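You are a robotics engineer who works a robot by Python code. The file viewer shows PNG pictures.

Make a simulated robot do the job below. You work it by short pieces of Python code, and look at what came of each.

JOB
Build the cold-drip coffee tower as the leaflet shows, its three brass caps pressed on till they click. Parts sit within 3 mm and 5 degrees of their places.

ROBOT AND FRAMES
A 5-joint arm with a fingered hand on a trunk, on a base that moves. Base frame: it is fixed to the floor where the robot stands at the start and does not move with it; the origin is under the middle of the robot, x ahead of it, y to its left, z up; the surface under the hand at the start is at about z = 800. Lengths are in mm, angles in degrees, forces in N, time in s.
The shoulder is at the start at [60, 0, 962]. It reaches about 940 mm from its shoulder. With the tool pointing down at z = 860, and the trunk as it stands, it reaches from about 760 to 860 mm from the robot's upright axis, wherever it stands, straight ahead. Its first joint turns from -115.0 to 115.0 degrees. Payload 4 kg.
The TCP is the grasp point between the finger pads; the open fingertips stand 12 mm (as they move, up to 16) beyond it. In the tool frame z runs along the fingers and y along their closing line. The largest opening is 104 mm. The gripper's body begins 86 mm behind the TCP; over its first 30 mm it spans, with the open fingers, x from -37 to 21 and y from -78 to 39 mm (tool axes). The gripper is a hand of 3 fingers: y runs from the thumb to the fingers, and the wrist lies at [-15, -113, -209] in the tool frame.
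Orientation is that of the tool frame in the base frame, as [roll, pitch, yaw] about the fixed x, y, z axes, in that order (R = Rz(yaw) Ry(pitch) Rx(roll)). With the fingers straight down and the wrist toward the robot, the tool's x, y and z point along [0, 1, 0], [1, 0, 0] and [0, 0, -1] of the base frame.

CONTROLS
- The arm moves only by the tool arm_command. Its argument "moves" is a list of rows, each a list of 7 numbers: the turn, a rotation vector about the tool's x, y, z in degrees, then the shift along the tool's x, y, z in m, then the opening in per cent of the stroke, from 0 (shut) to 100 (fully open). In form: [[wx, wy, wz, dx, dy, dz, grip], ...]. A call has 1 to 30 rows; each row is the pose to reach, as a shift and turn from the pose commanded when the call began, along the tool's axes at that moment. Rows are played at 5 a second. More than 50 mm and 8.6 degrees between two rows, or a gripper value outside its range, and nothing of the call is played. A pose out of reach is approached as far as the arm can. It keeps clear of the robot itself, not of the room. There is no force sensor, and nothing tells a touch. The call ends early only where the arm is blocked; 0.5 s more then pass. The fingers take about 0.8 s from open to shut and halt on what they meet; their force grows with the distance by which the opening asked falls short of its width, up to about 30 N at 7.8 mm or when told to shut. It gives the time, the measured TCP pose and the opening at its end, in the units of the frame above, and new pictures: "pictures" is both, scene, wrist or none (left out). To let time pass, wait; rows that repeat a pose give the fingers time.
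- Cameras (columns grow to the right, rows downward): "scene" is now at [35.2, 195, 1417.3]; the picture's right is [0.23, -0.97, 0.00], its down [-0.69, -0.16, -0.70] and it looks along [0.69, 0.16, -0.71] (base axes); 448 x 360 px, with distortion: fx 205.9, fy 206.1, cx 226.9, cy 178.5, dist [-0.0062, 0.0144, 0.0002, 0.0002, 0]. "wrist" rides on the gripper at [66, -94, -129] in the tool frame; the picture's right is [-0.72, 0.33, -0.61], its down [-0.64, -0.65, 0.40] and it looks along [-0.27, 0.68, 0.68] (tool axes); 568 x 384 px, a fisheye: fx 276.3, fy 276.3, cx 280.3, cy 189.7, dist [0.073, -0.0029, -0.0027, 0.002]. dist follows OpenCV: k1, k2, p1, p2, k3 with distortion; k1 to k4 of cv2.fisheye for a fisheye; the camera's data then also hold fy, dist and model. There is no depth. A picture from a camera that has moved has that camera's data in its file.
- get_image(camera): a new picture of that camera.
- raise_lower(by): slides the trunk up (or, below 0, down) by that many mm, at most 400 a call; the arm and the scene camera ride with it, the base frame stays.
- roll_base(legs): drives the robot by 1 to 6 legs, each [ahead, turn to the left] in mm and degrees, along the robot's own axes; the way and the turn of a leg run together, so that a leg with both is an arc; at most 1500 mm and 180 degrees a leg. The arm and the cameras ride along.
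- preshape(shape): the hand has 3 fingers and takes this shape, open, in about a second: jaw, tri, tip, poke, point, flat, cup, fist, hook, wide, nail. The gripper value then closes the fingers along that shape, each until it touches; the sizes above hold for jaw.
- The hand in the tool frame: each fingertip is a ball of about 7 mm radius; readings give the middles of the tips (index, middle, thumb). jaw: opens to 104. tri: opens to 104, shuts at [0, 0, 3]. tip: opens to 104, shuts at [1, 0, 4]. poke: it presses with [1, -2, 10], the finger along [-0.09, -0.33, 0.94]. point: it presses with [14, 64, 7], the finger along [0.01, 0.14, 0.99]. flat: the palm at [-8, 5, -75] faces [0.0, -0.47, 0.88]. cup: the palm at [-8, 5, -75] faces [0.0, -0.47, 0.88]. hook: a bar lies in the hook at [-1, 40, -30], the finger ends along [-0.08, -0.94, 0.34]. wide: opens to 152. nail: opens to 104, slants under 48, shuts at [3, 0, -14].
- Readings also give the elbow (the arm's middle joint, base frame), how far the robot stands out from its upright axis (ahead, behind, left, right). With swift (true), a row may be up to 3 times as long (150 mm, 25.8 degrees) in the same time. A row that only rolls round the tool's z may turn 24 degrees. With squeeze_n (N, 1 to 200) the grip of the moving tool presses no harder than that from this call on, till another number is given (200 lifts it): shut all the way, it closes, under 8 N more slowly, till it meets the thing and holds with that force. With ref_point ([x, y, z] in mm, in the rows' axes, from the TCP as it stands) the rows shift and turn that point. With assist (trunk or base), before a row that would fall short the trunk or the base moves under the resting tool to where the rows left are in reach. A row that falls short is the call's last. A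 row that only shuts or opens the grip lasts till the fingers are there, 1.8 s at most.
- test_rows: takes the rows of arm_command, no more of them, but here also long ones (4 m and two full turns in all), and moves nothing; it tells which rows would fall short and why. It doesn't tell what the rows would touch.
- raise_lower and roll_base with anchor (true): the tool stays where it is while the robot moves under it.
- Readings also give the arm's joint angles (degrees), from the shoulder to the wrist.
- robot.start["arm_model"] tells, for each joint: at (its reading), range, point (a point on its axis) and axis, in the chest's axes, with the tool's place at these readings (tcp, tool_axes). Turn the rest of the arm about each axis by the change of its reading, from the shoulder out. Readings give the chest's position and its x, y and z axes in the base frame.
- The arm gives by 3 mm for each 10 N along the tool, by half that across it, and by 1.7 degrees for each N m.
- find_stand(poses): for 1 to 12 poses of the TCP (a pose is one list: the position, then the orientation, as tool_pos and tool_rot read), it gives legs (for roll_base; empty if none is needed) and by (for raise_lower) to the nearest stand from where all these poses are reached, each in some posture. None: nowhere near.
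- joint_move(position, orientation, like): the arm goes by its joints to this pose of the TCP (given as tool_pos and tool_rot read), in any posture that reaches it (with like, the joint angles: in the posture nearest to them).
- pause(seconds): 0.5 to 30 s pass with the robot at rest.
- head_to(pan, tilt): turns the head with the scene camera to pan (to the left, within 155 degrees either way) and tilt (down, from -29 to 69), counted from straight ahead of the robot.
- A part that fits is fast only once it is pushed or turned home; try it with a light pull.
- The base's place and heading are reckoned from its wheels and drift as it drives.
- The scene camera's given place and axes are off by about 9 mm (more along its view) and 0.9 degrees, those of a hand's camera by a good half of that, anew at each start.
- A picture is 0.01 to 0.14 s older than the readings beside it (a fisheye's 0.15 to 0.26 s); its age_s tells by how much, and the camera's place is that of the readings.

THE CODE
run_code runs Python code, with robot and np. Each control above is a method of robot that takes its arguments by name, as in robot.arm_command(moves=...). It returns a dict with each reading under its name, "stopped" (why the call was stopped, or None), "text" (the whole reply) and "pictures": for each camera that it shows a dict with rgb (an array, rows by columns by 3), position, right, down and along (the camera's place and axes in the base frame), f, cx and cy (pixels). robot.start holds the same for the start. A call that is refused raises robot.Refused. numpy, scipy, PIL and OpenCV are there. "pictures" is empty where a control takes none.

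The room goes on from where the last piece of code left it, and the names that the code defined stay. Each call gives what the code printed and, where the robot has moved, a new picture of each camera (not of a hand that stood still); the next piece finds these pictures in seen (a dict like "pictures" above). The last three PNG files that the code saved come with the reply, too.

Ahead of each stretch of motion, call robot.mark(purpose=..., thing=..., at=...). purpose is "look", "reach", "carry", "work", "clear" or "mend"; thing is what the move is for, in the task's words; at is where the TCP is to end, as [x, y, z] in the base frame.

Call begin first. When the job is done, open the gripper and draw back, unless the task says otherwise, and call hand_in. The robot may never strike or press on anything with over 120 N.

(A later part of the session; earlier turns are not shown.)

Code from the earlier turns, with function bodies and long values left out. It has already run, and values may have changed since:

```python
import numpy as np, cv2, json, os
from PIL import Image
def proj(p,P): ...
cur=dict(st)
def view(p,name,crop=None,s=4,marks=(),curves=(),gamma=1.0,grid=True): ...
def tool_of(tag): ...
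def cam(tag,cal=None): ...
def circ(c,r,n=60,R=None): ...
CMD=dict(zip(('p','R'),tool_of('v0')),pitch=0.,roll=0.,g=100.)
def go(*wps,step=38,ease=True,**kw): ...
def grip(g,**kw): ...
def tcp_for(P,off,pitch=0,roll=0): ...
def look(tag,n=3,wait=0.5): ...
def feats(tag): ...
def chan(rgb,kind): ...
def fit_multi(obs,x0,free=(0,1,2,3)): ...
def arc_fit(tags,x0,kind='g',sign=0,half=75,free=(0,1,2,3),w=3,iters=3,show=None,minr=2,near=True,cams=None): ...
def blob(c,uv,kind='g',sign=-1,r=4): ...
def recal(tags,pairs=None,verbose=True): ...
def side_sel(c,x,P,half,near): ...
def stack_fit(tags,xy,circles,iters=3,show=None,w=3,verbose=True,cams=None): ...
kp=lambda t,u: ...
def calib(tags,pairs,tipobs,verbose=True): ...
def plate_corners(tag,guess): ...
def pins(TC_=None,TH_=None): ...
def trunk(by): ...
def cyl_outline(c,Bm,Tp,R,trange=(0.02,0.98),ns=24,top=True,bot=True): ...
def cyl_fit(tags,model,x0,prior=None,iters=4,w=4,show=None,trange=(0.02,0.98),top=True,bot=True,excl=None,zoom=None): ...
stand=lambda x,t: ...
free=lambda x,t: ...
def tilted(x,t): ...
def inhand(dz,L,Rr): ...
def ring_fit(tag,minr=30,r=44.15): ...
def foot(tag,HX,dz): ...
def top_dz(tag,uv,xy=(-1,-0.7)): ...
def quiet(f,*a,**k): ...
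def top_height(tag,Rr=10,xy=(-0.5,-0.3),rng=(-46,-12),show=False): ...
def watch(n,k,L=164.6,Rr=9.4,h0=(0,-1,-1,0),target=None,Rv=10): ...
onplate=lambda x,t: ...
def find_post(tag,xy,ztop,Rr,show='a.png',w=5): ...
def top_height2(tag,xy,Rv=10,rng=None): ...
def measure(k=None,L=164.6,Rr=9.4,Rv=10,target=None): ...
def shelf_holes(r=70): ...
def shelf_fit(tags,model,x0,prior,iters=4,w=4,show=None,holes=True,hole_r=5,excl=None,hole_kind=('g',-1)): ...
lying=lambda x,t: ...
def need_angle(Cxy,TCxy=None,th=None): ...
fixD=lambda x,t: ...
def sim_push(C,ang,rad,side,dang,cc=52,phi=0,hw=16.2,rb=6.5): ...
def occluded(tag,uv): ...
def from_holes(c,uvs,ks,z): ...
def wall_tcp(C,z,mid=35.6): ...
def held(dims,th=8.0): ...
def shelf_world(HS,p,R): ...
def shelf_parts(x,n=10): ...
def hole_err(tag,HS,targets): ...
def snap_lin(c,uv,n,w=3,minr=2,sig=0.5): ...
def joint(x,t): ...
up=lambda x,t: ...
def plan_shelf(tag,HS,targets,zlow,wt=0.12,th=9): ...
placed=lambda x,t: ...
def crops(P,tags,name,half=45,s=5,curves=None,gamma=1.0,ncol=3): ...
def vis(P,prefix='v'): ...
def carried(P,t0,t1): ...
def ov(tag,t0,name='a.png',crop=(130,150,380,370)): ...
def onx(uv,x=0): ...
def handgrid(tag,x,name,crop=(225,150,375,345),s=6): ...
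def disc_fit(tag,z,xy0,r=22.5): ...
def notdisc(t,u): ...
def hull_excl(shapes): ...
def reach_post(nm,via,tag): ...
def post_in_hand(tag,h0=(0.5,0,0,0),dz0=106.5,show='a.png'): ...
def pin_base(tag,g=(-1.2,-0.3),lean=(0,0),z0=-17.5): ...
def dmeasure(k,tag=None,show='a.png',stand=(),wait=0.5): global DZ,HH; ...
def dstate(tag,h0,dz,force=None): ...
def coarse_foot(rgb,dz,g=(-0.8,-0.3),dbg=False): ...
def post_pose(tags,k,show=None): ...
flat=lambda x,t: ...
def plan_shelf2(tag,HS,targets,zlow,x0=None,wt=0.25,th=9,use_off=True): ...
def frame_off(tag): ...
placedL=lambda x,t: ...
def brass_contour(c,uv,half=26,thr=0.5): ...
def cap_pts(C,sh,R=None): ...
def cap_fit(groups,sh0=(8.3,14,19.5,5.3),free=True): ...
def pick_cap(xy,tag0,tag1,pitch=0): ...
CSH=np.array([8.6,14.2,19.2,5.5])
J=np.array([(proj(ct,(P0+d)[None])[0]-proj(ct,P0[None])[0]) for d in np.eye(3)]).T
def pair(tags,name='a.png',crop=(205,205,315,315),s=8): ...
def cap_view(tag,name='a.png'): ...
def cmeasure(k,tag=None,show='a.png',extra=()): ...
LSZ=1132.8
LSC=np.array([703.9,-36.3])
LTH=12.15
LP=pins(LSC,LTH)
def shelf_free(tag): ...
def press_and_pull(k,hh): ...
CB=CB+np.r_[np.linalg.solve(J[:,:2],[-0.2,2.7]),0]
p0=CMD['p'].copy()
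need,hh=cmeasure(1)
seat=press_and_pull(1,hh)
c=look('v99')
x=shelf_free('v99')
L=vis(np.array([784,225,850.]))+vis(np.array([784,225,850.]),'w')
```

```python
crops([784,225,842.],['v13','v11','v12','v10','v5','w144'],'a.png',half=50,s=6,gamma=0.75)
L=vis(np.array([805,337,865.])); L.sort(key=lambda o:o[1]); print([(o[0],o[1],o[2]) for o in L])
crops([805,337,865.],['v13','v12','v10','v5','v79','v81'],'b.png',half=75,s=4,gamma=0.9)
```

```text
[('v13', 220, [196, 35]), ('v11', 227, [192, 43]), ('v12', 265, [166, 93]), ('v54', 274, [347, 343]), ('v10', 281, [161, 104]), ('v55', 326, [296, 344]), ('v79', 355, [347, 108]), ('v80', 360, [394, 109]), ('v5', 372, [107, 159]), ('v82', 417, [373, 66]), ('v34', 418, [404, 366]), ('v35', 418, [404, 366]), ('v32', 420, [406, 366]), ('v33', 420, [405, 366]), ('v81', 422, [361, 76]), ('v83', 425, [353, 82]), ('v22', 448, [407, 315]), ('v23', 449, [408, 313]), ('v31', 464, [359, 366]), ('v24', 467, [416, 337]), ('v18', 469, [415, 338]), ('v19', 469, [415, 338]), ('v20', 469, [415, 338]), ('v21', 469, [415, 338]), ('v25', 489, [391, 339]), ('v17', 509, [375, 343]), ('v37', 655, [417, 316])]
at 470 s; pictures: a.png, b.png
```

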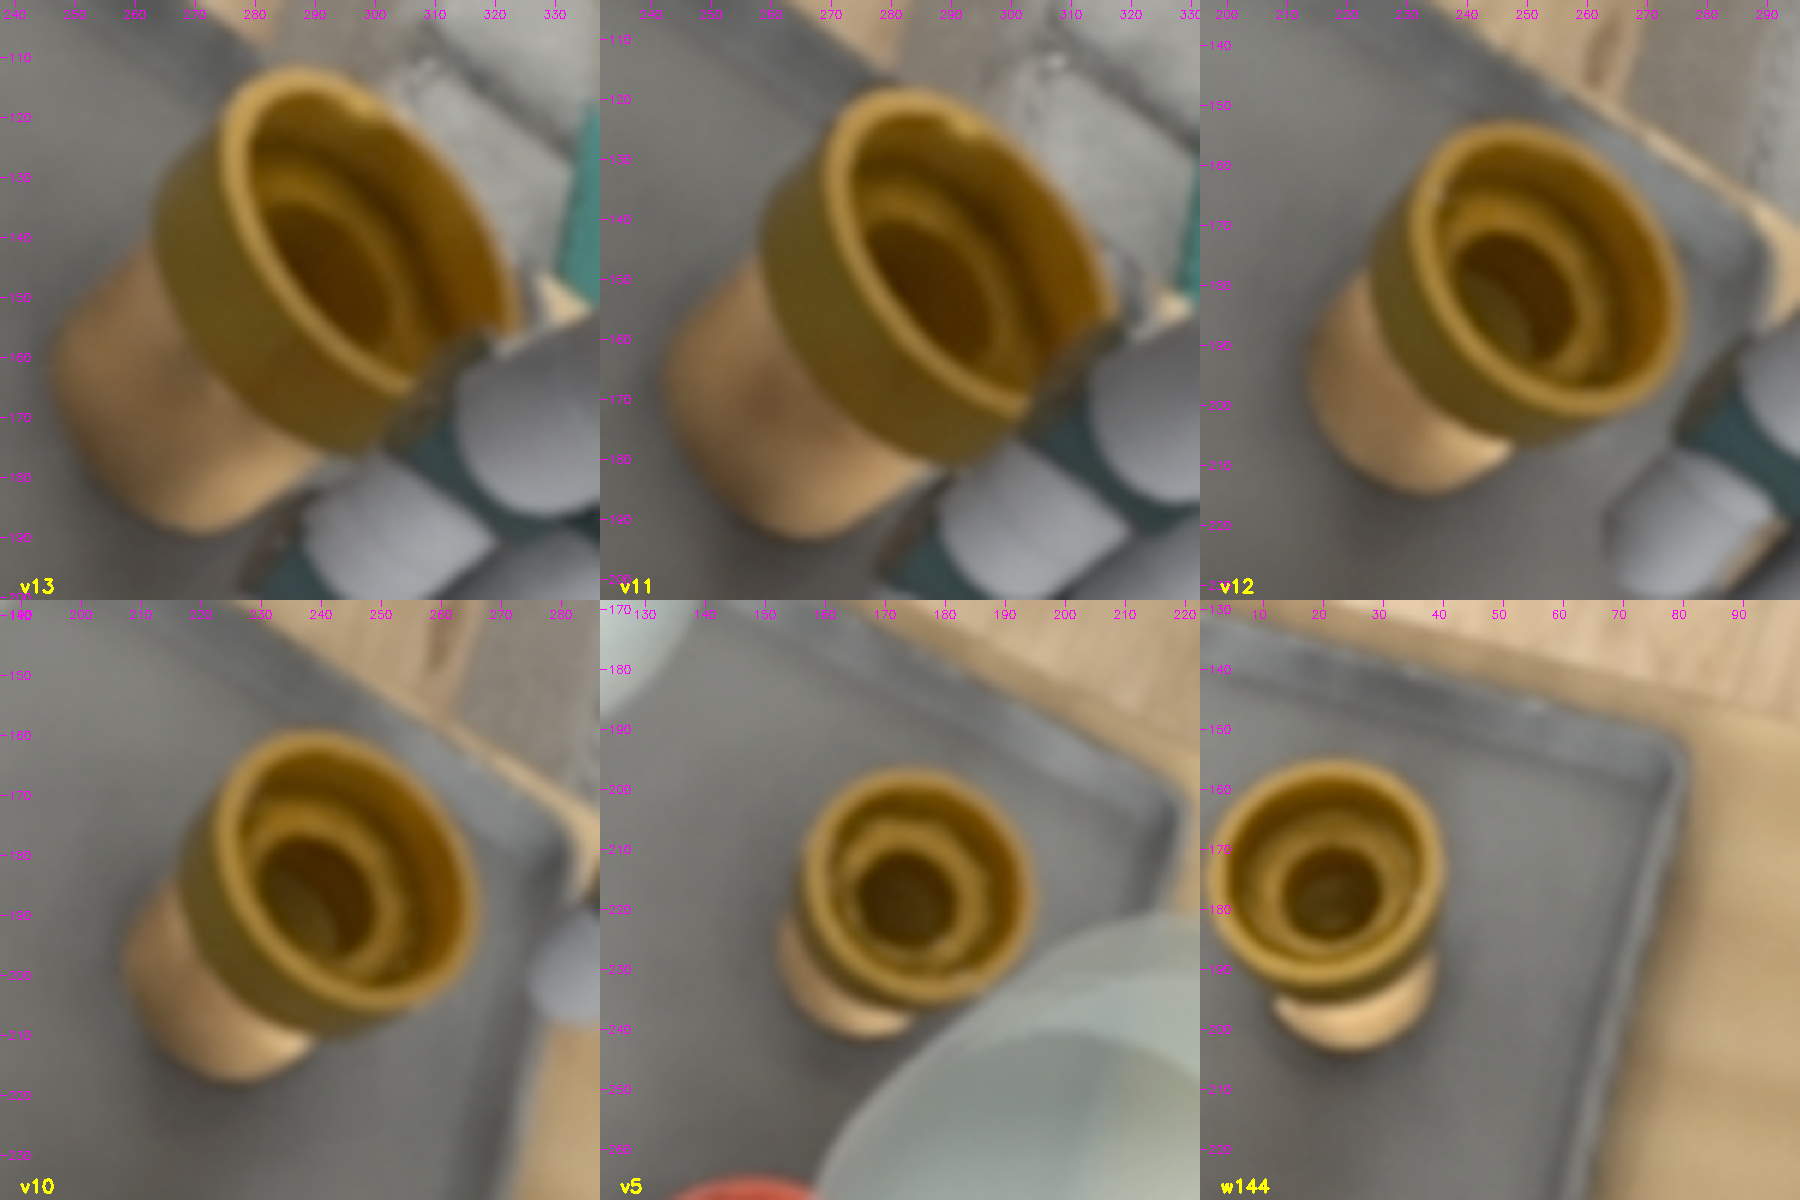

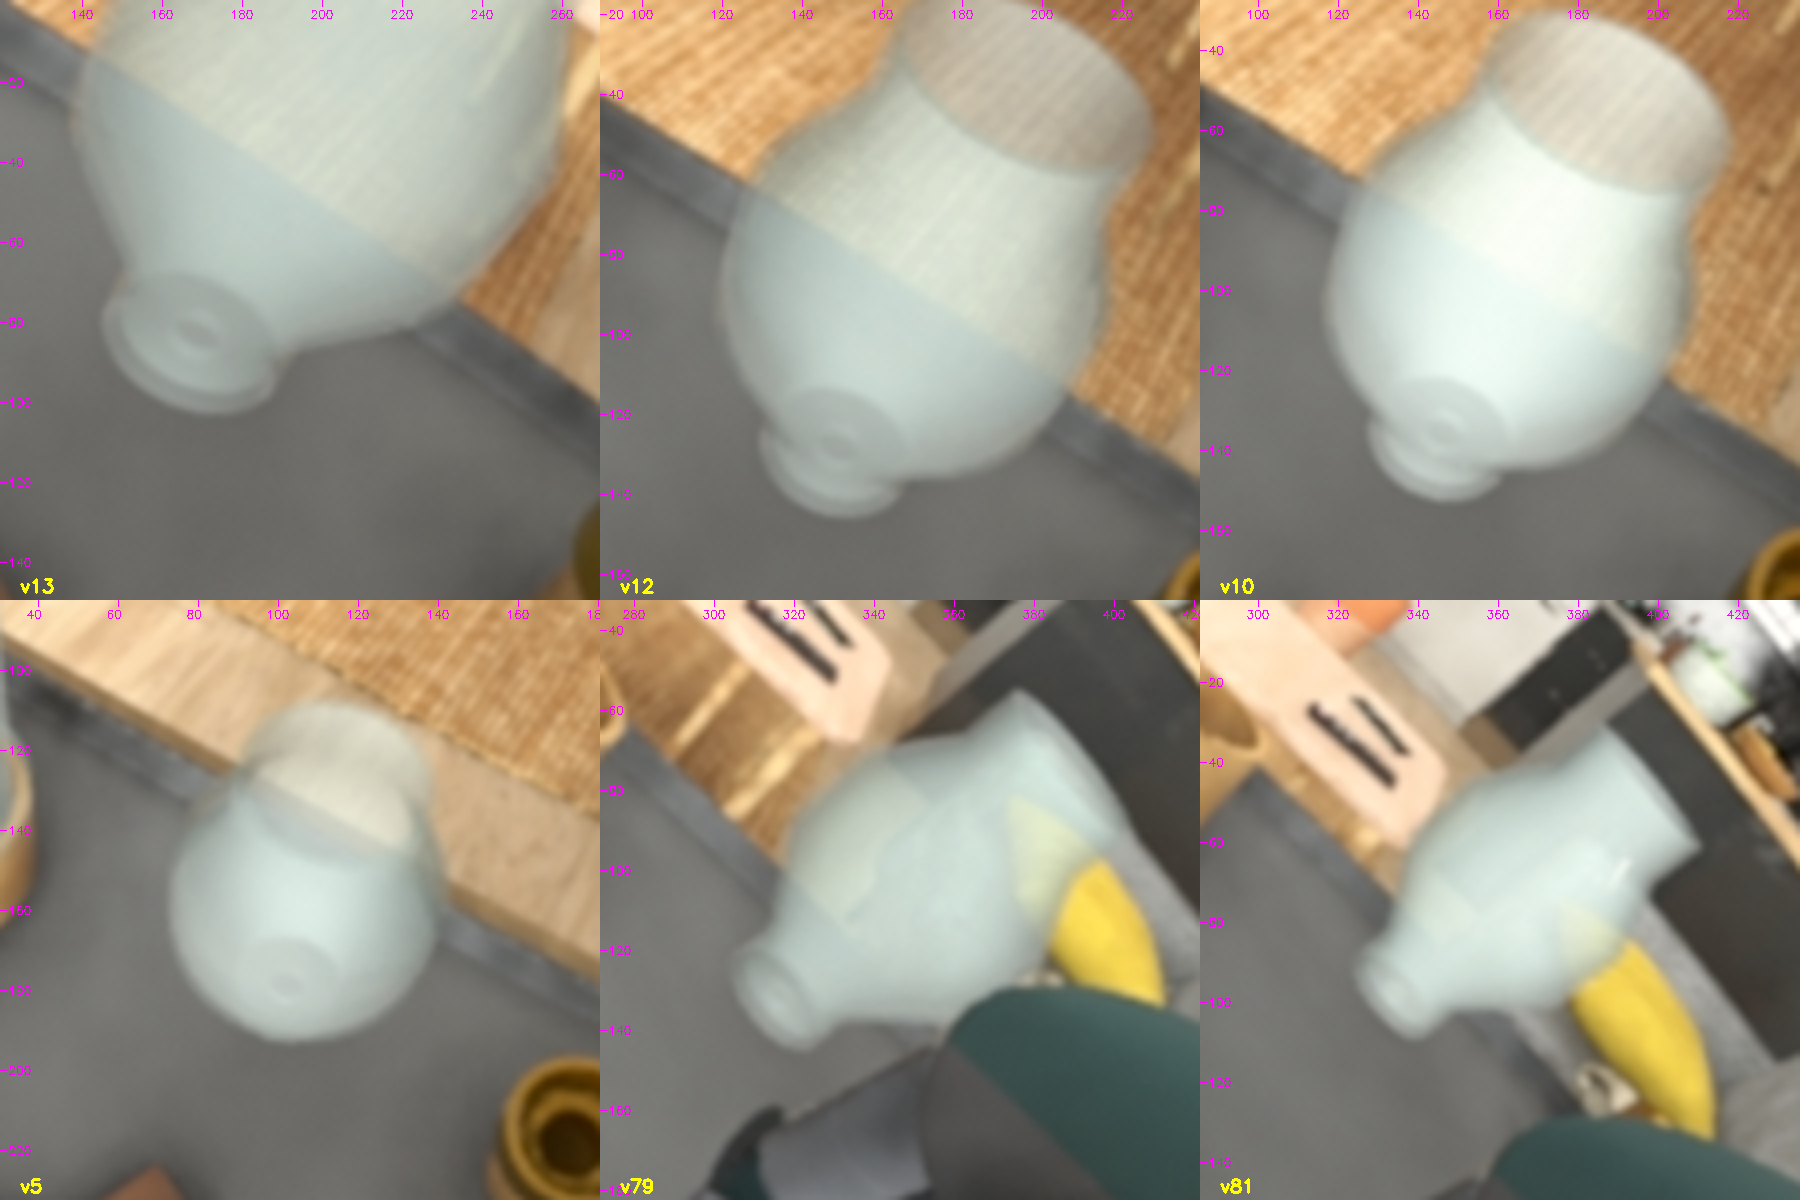

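```python
xy,cs=stack_fit(['v13','v12','v10','w144'],[784,225],[dict(z=808.6,r=21,near=True,half=70,kind='y',sign=1,fz=False),dict(z=858,r=26,near=False,half=80,kind='y',sign=1),dict(z=845,r=26,near=True,half=70,kind='g',sign=0),dict(z=858,r=22.5,near=True,half=60,kind='g',sign=-1)],show='a.png',w=3)
AF=xy.copy(); AFC=cs
xy,cs=stack_fit(['v13','v12','v10','v79'],[805,337],[dict(z=808.6,r=18,near=True,half=70,kind='g',sign=1,fz=False),dict(z=918,r=27,near=False,half=80,kind='y',sign=-1,skip=['v13','v79'])],show='b.png',w=5)
TK=xy.copy()
```

```text
xy [784.36 225.48] [(808.6, 20.4), (858.2, 26.1), (842.6, 25.5), (859.3, 22.8)] rms 0.49 [(0, 'v13', 28), (0, 'v12', 28), (0, 'v10', 28), (0, 'w144', 28), (1, 'v13', 29), (1, 'v12', 32), (1, 'v10', 32), (1, 'w144', 29), (2, 'v13', 26), (2, 'v12', 28), (2, 'v10', 28), (2, 'w144', 19), (3, 'v13', 22), (3, 'v12', 24), (3, 'v10', 24), (3, 'w144', 24)]
xy [803.76 336.94] [(808.6, 20.2), (927.1, 26.8)] rms 0.58 [(0, 'v13', 28), (0, 'v12', 28), (0, 'v10', 28), (0, 'v79', 24)]
at 470 s; pictures: a.png, b.png
```

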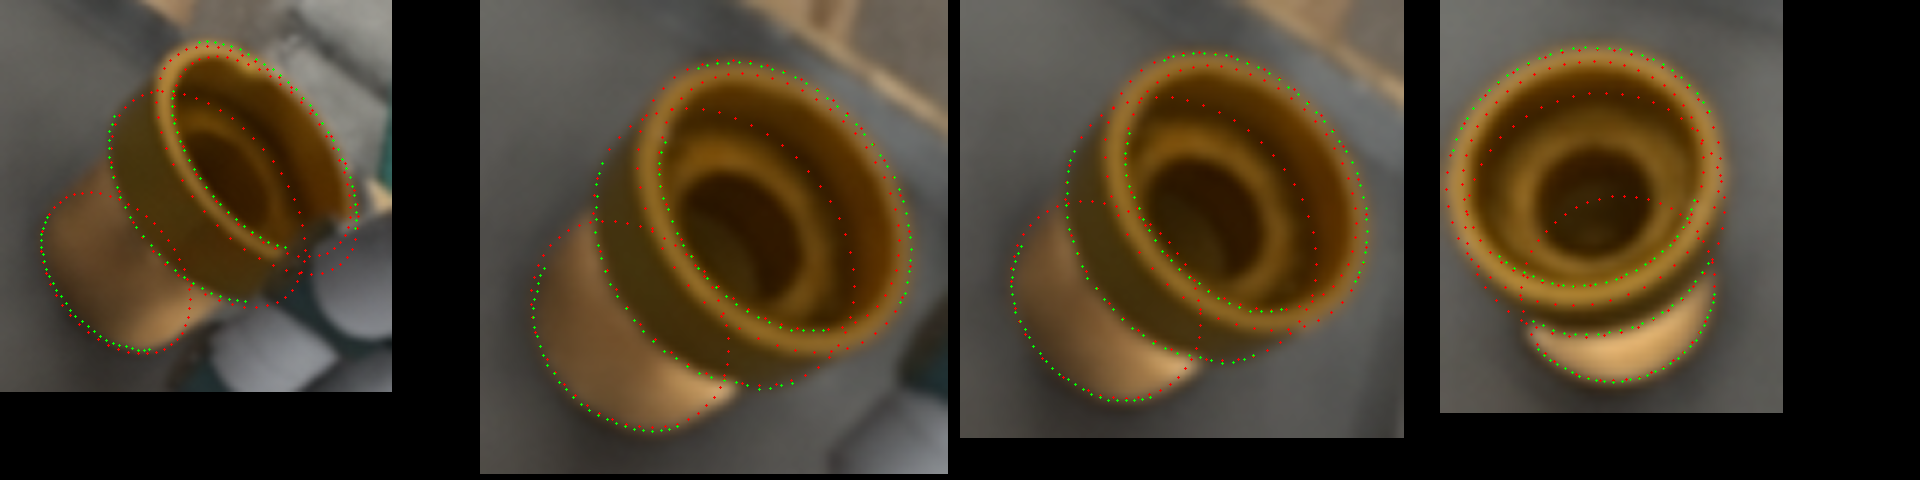

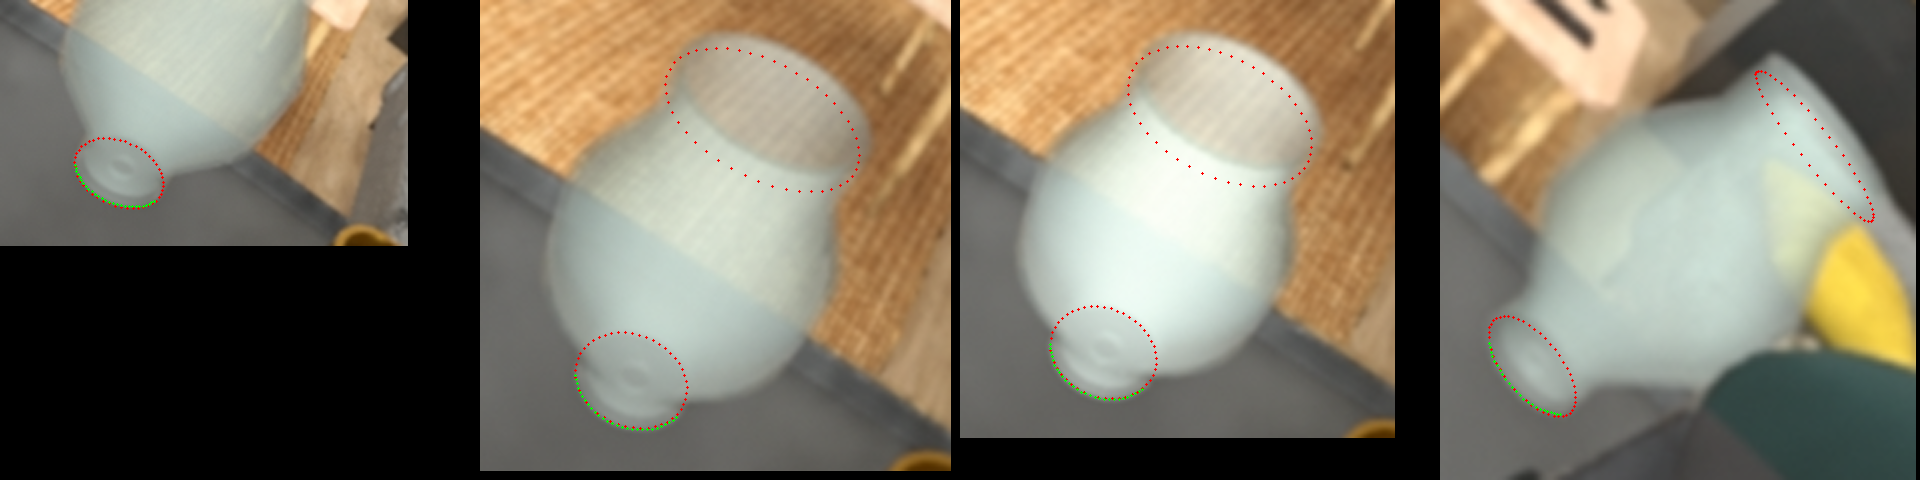

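```python
OFF=np.array([-1.7,0,3.6])
pg=tcp_for([*AF,851.5],OFF)
robot.mark(purpose='reach',thing='amber funnel',at=pg.tolist())
go(dict(p=[675,75,1190],g=45),dict(p=[765,200,1050],g=68),dict(p=pg+[0,0,80],g=72),dict(p=pg+[0,0,35]),sync=0.15)
c=look('v100')
xy,cs=stack_fit(['v100','v13','v12'],AF,[dict(z=808.6,r=20.4,near=True,half=50,kind='y',sign=1,fz=False),dict(z=858.5,r=26,near=False,half=80,kind='y',sign=1),dict(z=859,r=22.6,near=True,half=60,kind='g',sign=-1)],w=2.5)
xy1,cs1=stack_fit(['v100'],AF,[dict(z=858.6,r=26,near=False,half=80,kind='y',sign=1,fz=False),dict(z=858.6,r=22.6,near=True,half=60,kind='g',sign=-1,fz=False)],w=2.5)
view(c,'a.png',(170,190,330,340),6,gamma=0.8,curves=[proj(c,circ([*xy1,858.6],26)),proj(c,circ([*xy1,842.6],26))])
```

```text
at [783.9 226.6 889.1] err [-0.74 -0.56 -1.  ] rot err [ 0.08 -0.12 -0.13] gap 75.1 stop None t 473.4 chest z 1190.9
xy [783.45 225.8 ] [(808.6, 19.4), (859.2, 25.8), (859.4, 22.1)] rms 0.5 [(0, 'v100', 20), (0, 'v13', 20), (0, 'v12', 20), (1, 'v100', 32), (1, 'v13', 29), (1, 'v12', 32), (2, 'v100', 24), (2, 'v13', 22), (2, 'v12', 24)]
xy [783.85 225.22] [(858.6, 25.8), (858.6, 22.2)] rms 0.22 [(0, 'v100', 32), (1, 'v100', 24)]
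at 474 s; pictures: scene, wrist, a.png
```

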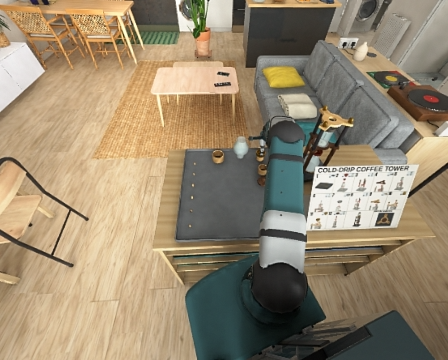

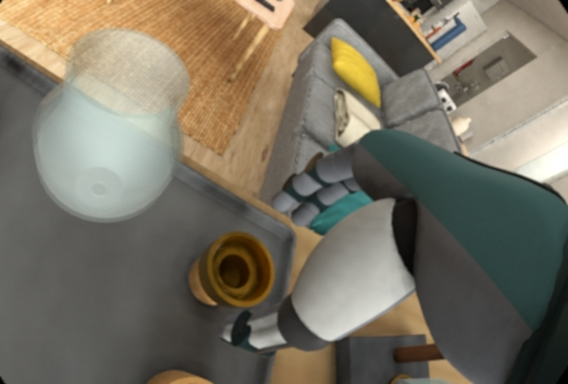

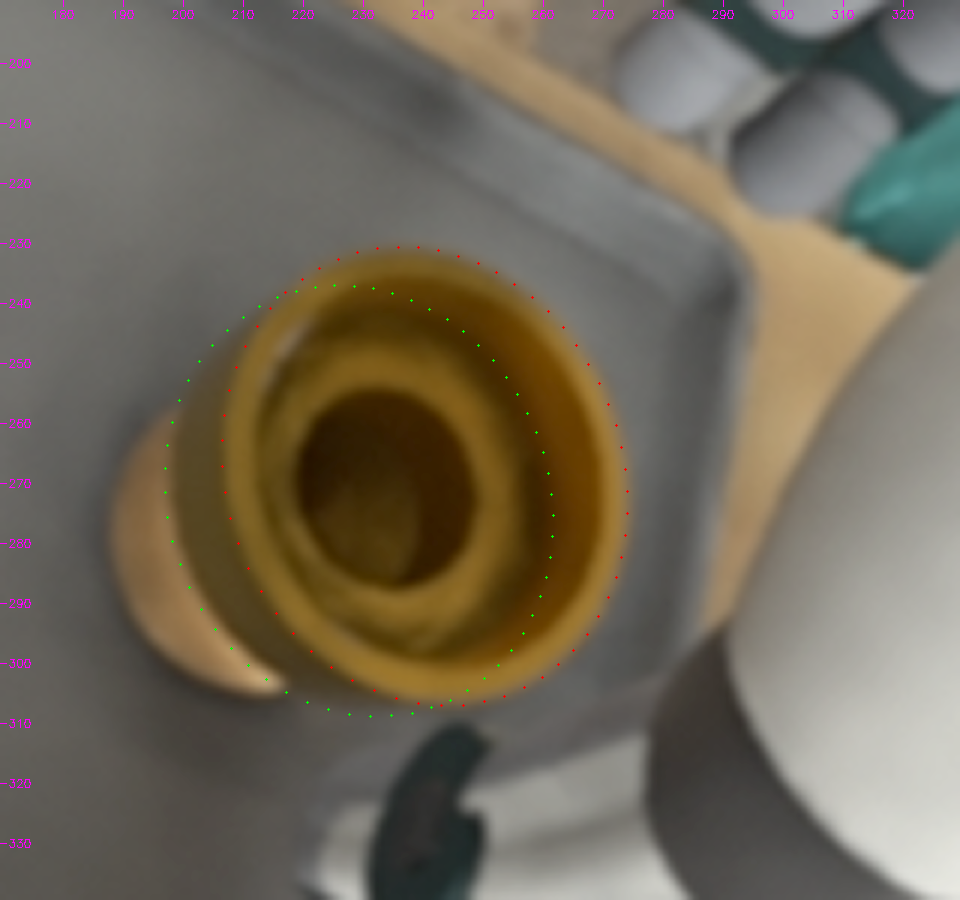

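```python
AF=xy1.copy(); e=tool_of('v100')[0]-CMD['p']; print(e)
pg=tcp_for([*AF,851.5],OFF)
go(dict(p=pg-0.6*e,g=64),step=16,sync=0)
r=grip(42,squeeze_n=12)
c=look('v101')
robot.mark(purpose='carry',thing='amber funnel',at=[705,-35,1146])
p0=CMD['p'].copy()
go(p0+[0,0,55],step=16,sync=0.15)
c=look('v102'); print(cur['fingertips'])
view(c,'a.png',(170,190,330,340),6,gamma=0.8,curves=[proj(c,carried(circ([*AF,858.8],25.9),'v101','v102')),proj(c,carried(circ([*AF,843],25.7),'v101','v102')),proj(c,circ([*AF,841],20.4))])
```

```text
[-0.48 -1.7   0.16]
at [784.6 227.9 854. ] err [ 0.17 -0.01 -1.01] rot err [ 0.08 -0.12 -0.19] gap 67.4 stop None t 475.2 chest z 1190.9
gap 45.2 tips [[6.3, 30.1, 3.6], [-11.2, 29.6, 3.5], [-0.1, -30.2, 3.2]] pos [784.7, 227.9, 854.1] [179.9, -0.1, 80.2] None
at [786.4 227.2 910.6] err [ 1.97 -0.71  0.59] rot err [ 0.08 -0.12 -0.19] gap 43.8 stop None t 478.7 chest z 1190.9
[[6.3, 30.1, 3.6], [-11.2, 29.6, 3.5], [-0.1, -30.2, 3.2]]
at 479 s; pictures: scene, wrist, a.png
```

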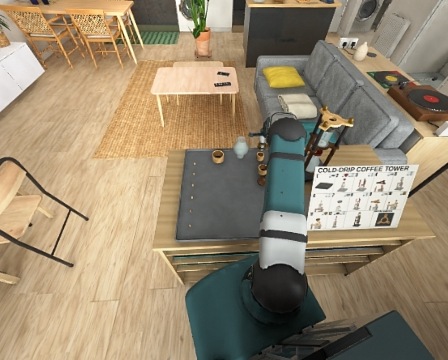

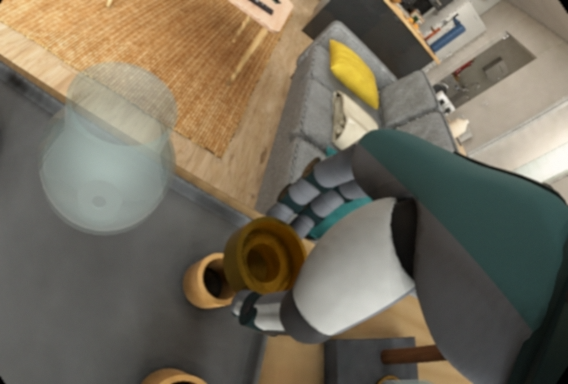

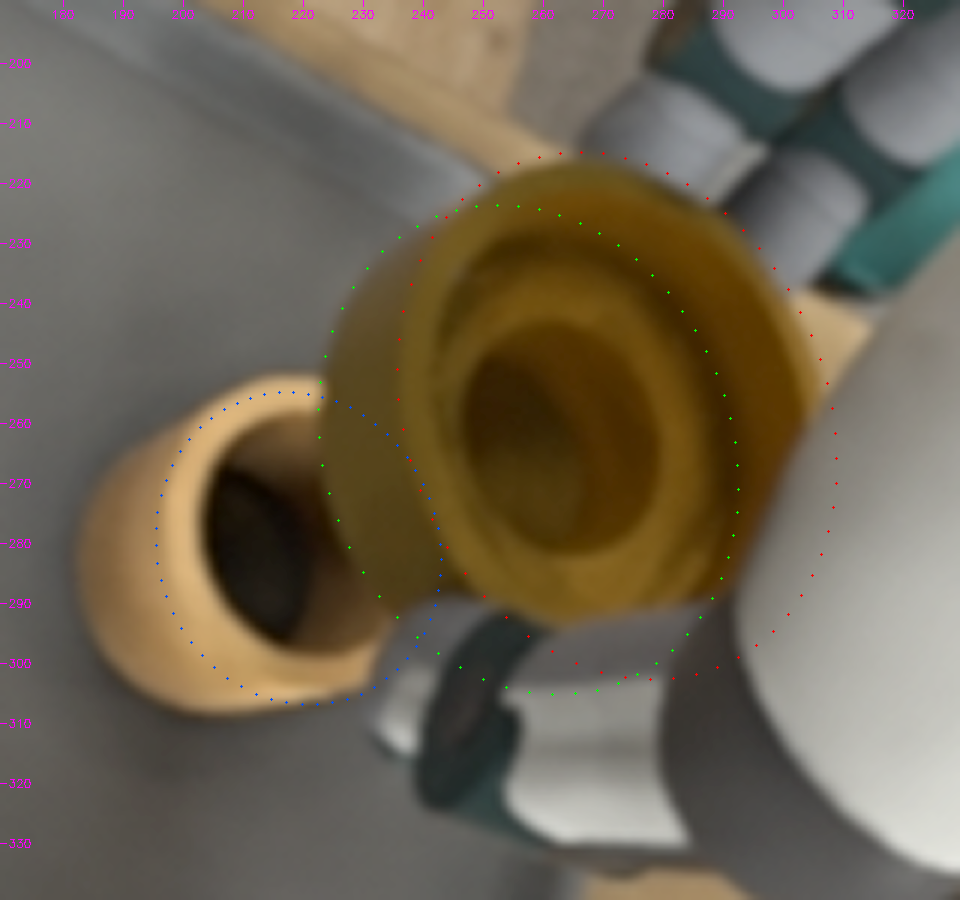

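```python
p101,R101=tool_of('v101'); FO=(np.r_[AF,842.8]-p101)@R101+[-0.4,-0.3,0]; print(FO)
pt=tcp_for([*LSC,LSZ],FO); print(pt)
go([780,205,1010],[740,110,1190],pt+[6,25,62],pt+[0,0,40],sync=0.15)
def fmeasure(tag,show='a.png'):
    c=look(tag); p,R=tool_of(tag); b=p+R@FO
    sh=[np.vstack([circ(b,26.5,R=R),circ(b-16*R[:,2],26.5,R=R),circ(b+12*R[:,2],16,R=R),circ(b+32*R[:,2],4,R=R)])]+[cap_pts(np.r_[LP[j],LSZ],CSH) for j in range(3)]
    x=quiet(shelf_fit,[tag],placedL,[*LSC,LSZ,LTH,0,0],np.array([2,2,1,0.5,1,1]),holes=False,excl=hull_excl(sh),w=3)
    print(tag,'funnel',b.round(2),'shelf',x.round(2),shelf_fit.sd.round(2),'need',(x[:3]-b).round(2),cur['fingertips'])
    view(c,show,(170,190,330,340),6,gamma=0.8,curves=[proj(c,circ(b-16*R[:,2],25.9,R=R)),proj(c,circ(b,25.7,R=R)),proj(c,circ(x[:3],16.2)),proj(c,circ(x[:3],43.8))]); return x[:3]-b
need=fmeasure('v103')
```

```text
[-2.15 -0.57 12.34]
[ 705.5   -34.75 1145.14]
at [ 706.1  -33.  1184.8] err [ 0.6   1.75 -0.34] rot err [-0.03  0.14  0.31] gap 43.1 stop None t 482.7 chest z 1190.9
v103 funnel [ 704.6   -35.2  1172.83] shelf [ 704.4   -33.99 1133.34   12.09    0.39    0.16] [0.09 0.11 0.37 0.11 0.58 0.31] need [ -0.21   1.21 -39.49] [[6.4, 28.6, 4.3], [-10.8, 29.1, 4.8], [-0.1, -30.2, 3.2]]
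at 484 s; pictures: scene, wrist, a.png
```

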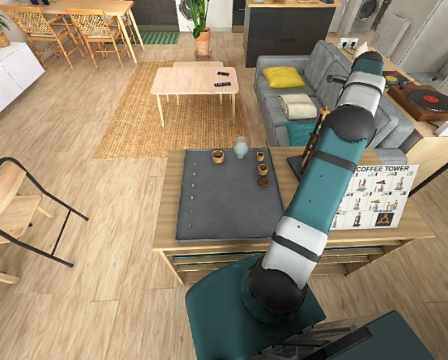

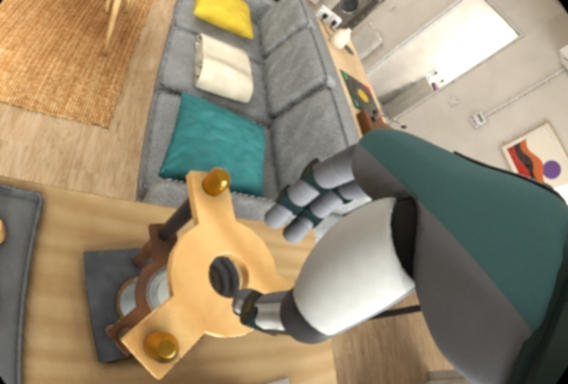

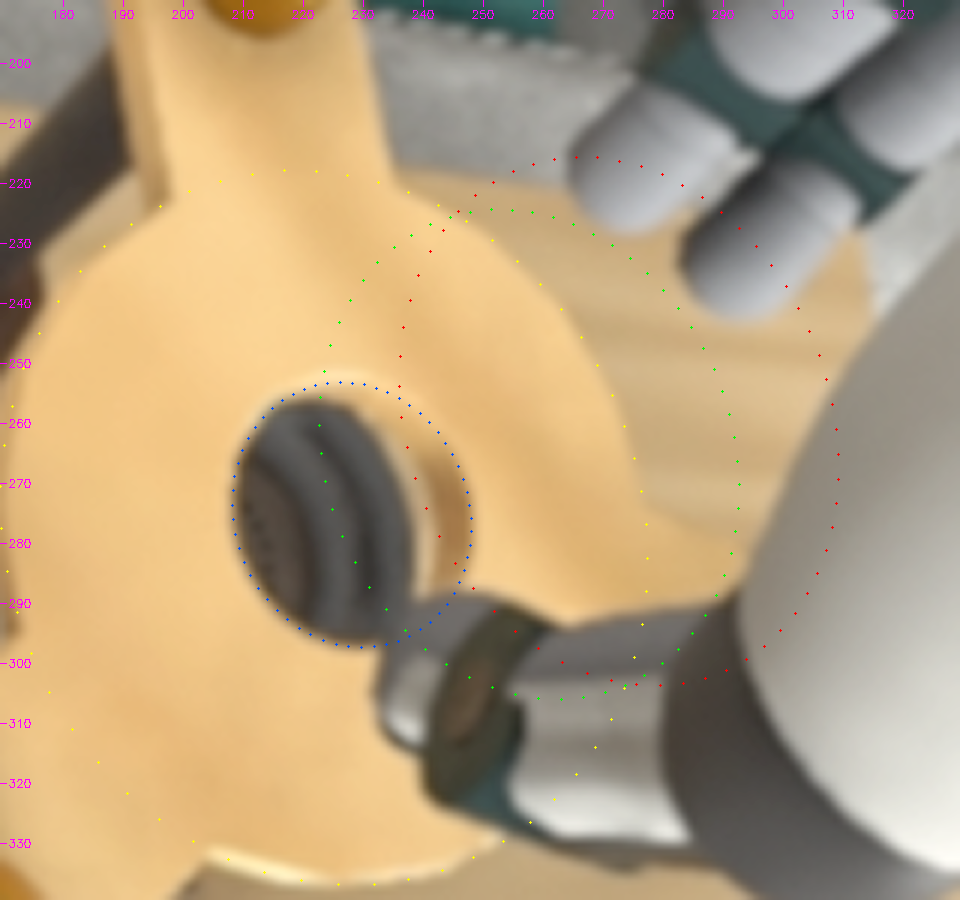

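```python
def scene(n=6):
    ims=[robot.get_image(camera='scene')['pictures']['scene'] for _ in range(n)]
    s=dict(ims[0]); s['rgb']=np.mean([i['rgb'].astype(float) for i in ims],0).astype(np.uint8); return s
s1=scene()
Image.fromarray(s1['rgb']).resize((448*3,360*3),Image.BICUBIC).save('a.png')
view(s1,'b.png',(215,110,375,230),8)
view(cam('v103'),'c.png',s=2)
```

```text
at 484 s; pictures: a.png, b.png, c.png
```

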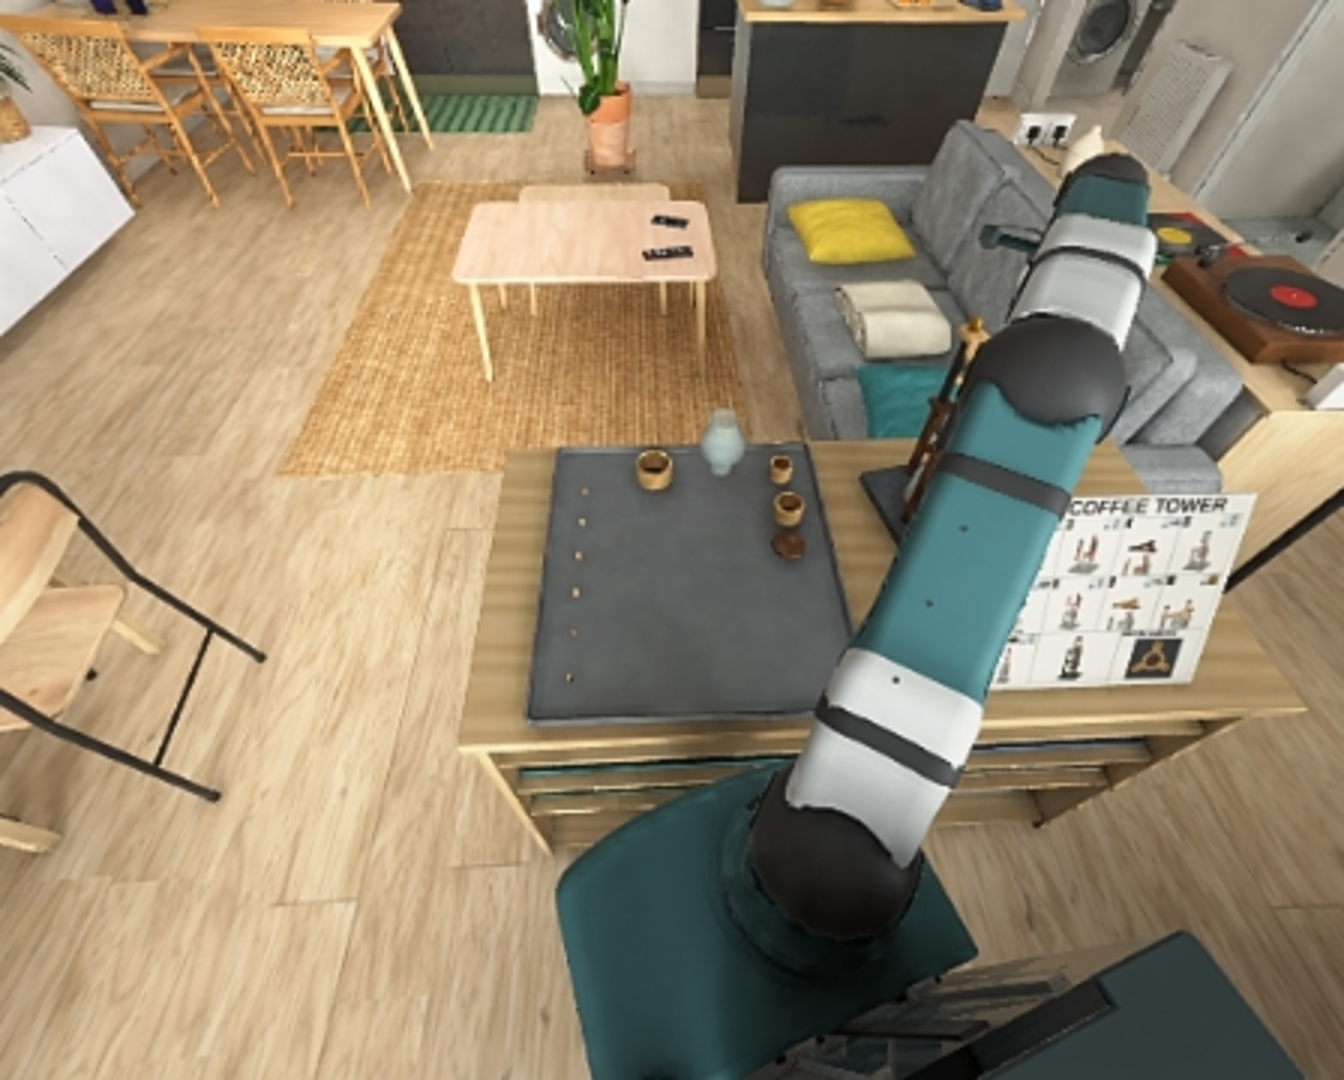

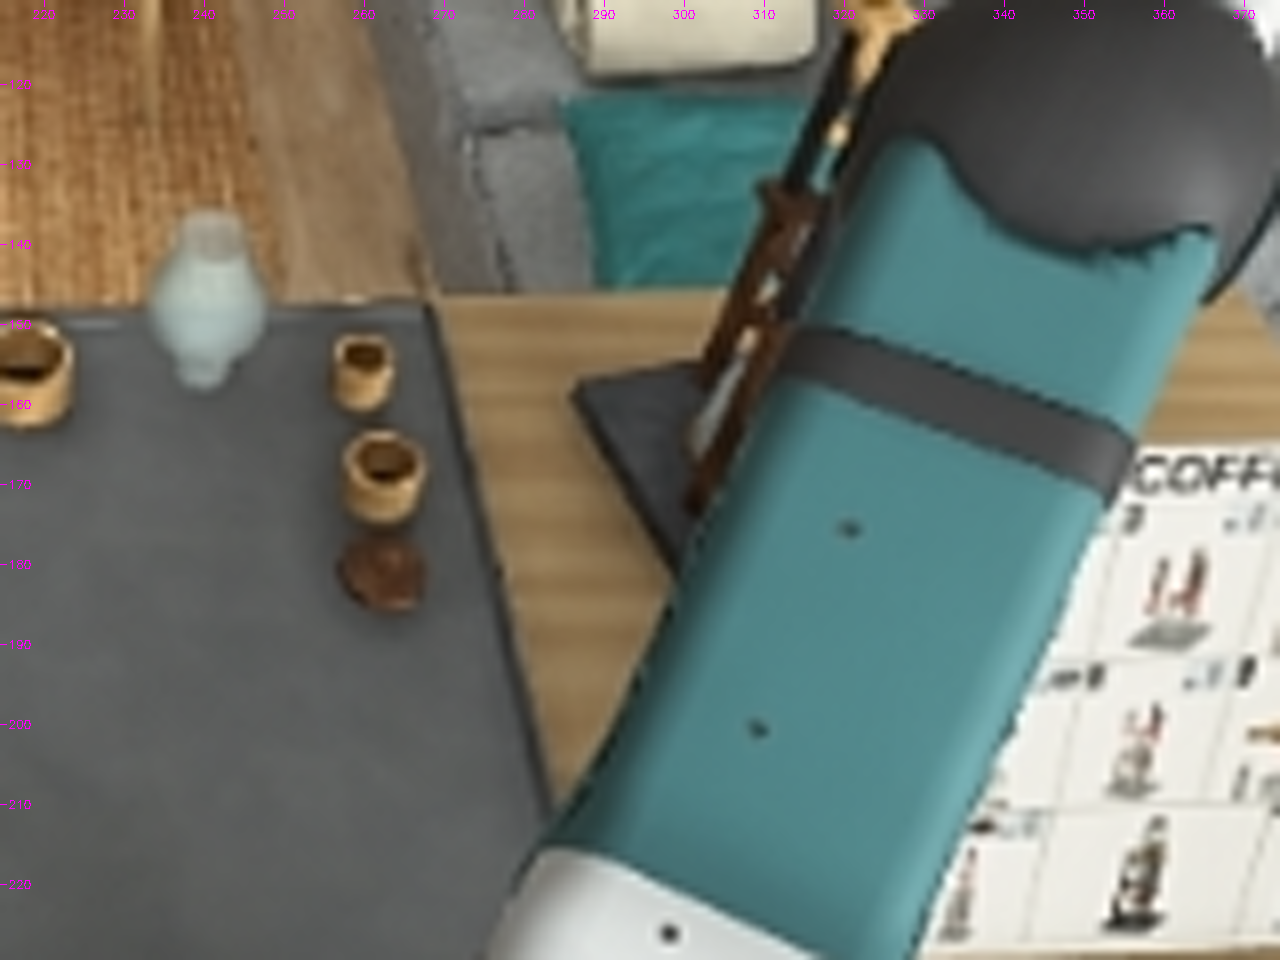

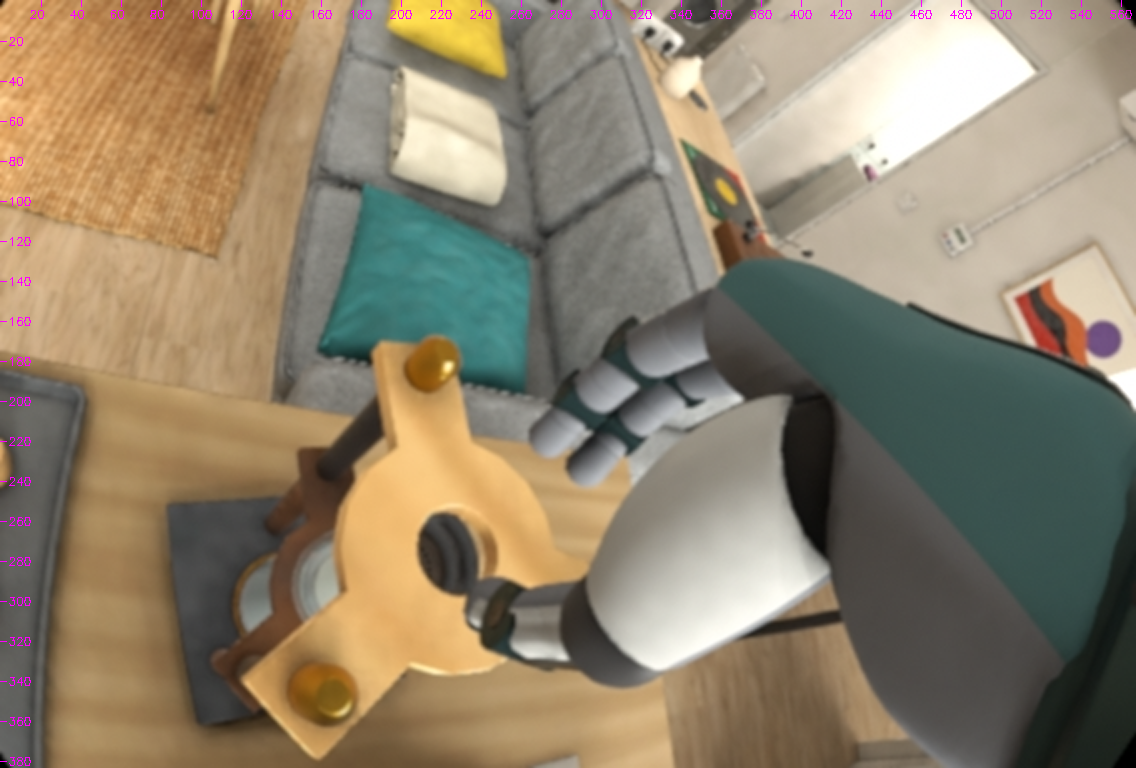

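```python
robot.mark(purpose='mend',thing='amber funnel',at=[700,200,1230])
go([706,-10,1225],[700,200,1230],sync=0.15)
c=look('v104'); s1=scene()
view(s1,'b.png',(260,100,420,220),8)
view(c,'c.png',s=2)
```

```text
at [ 701.2  200.4 1229.8] err [ 1.2  0.4 -0.2] rot err [ 0.1  -0.02 -0.14] gap 43.2 stop None t 486.1 chest z 1190.9
at 487 s; pictures: scene, wrist, b.png, c.png
```

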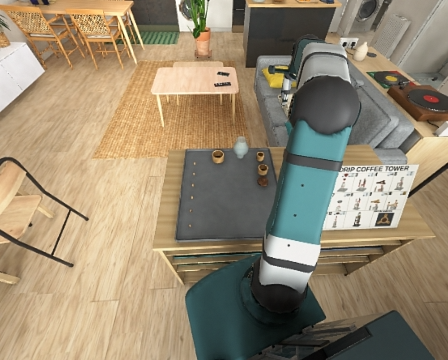

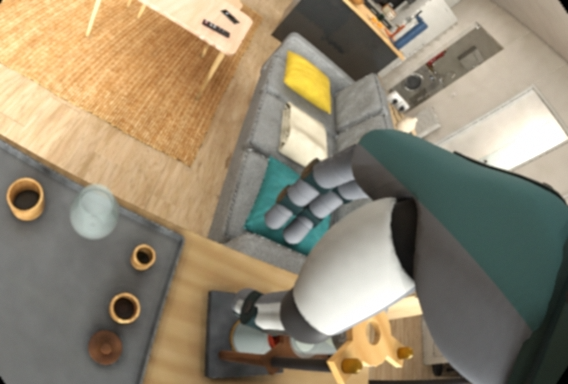

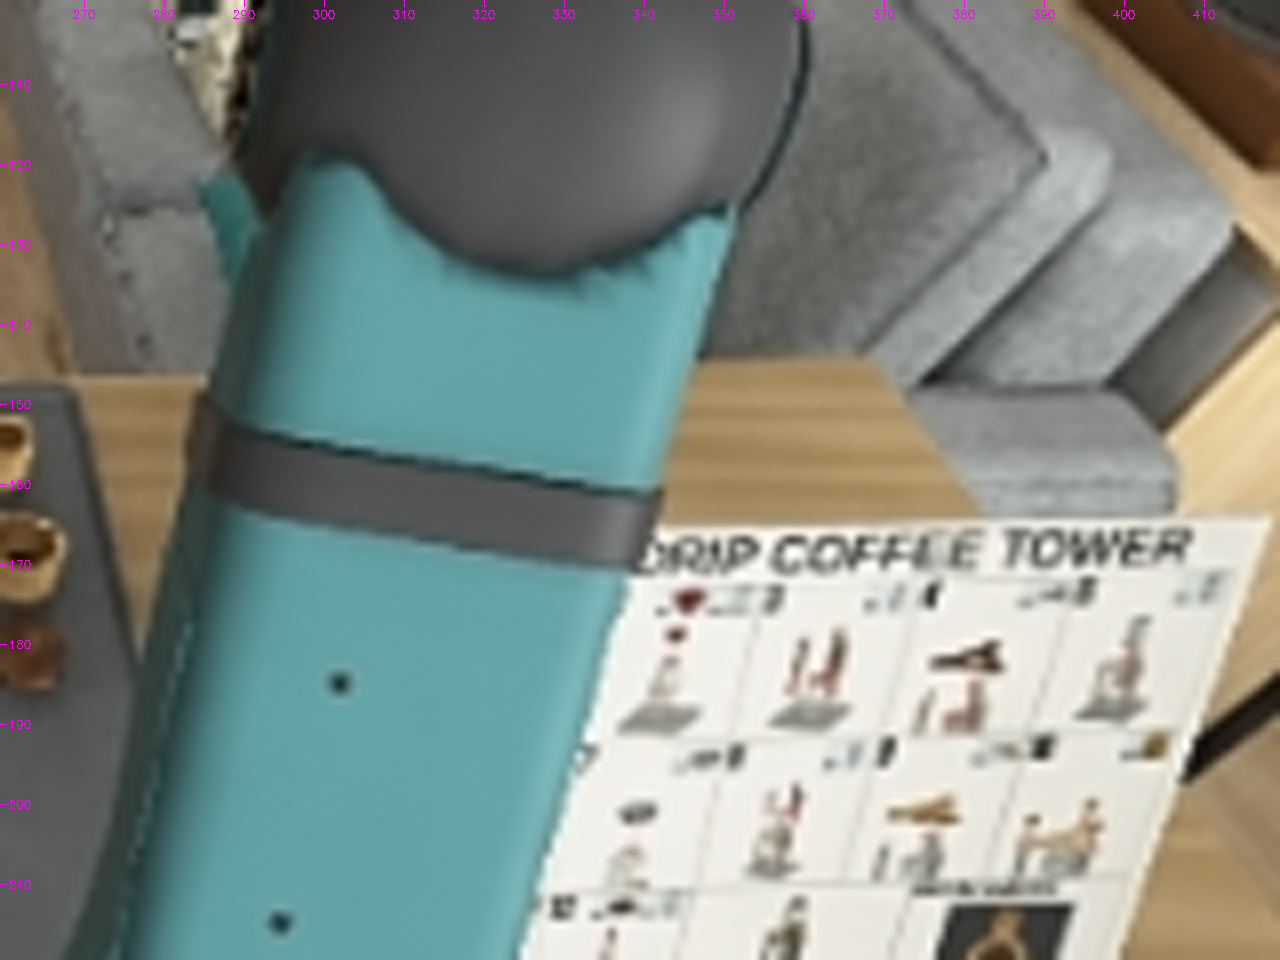

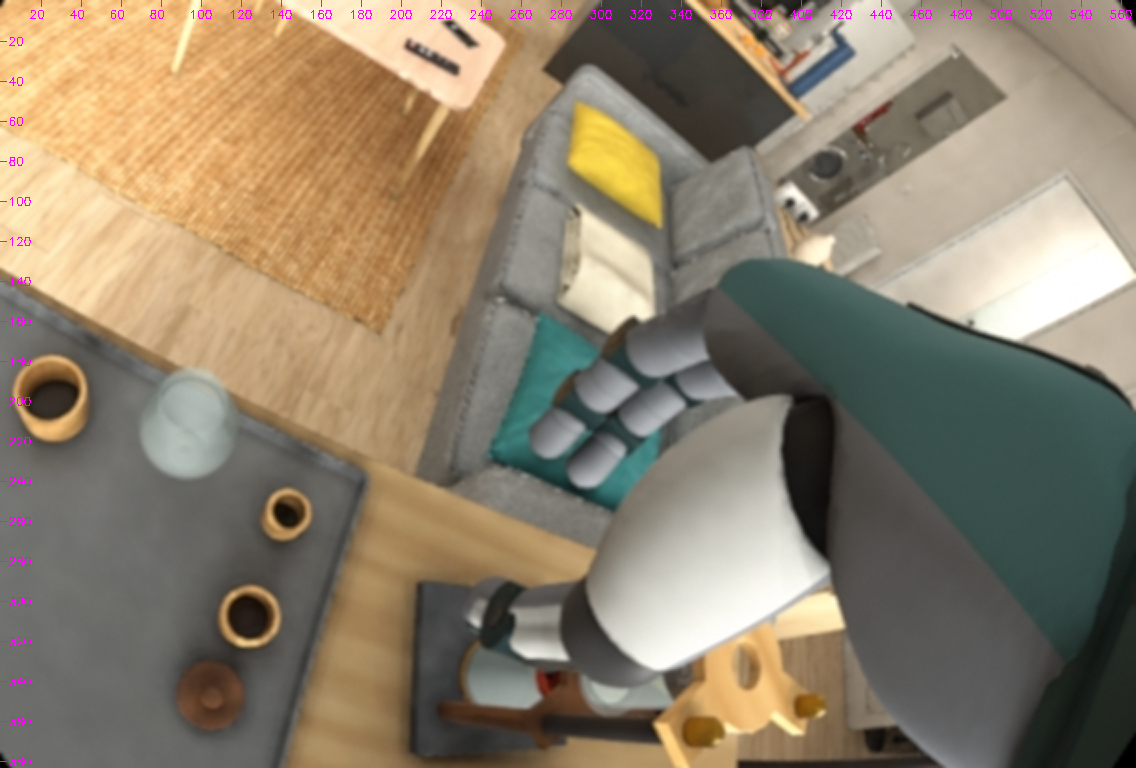

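```python
robot.mark(purpose='mend',thing='amber funnel',at=[640,560,1200])
go([640,560,1200],sync=0.15)
c=look('v105'); s1=scene()
view(s1,'b.png',(250,90,430,260),7)
Image.fromarray(s1['rgb']).resize((448*3,360*3),Image.BICUBIC).save('a.png')
view(c,'c.png',s=2)
```

```text
at [ 640.7  558.6 1198.3] err [ 0.7 -1.4 -1.7] rot err [-0.16  0.15  0.07] gap 43.2 stop None t 489.4 chest z 1190.9
at 490 s; pictures: scene, wrist, b.png, a.png, c.png
```

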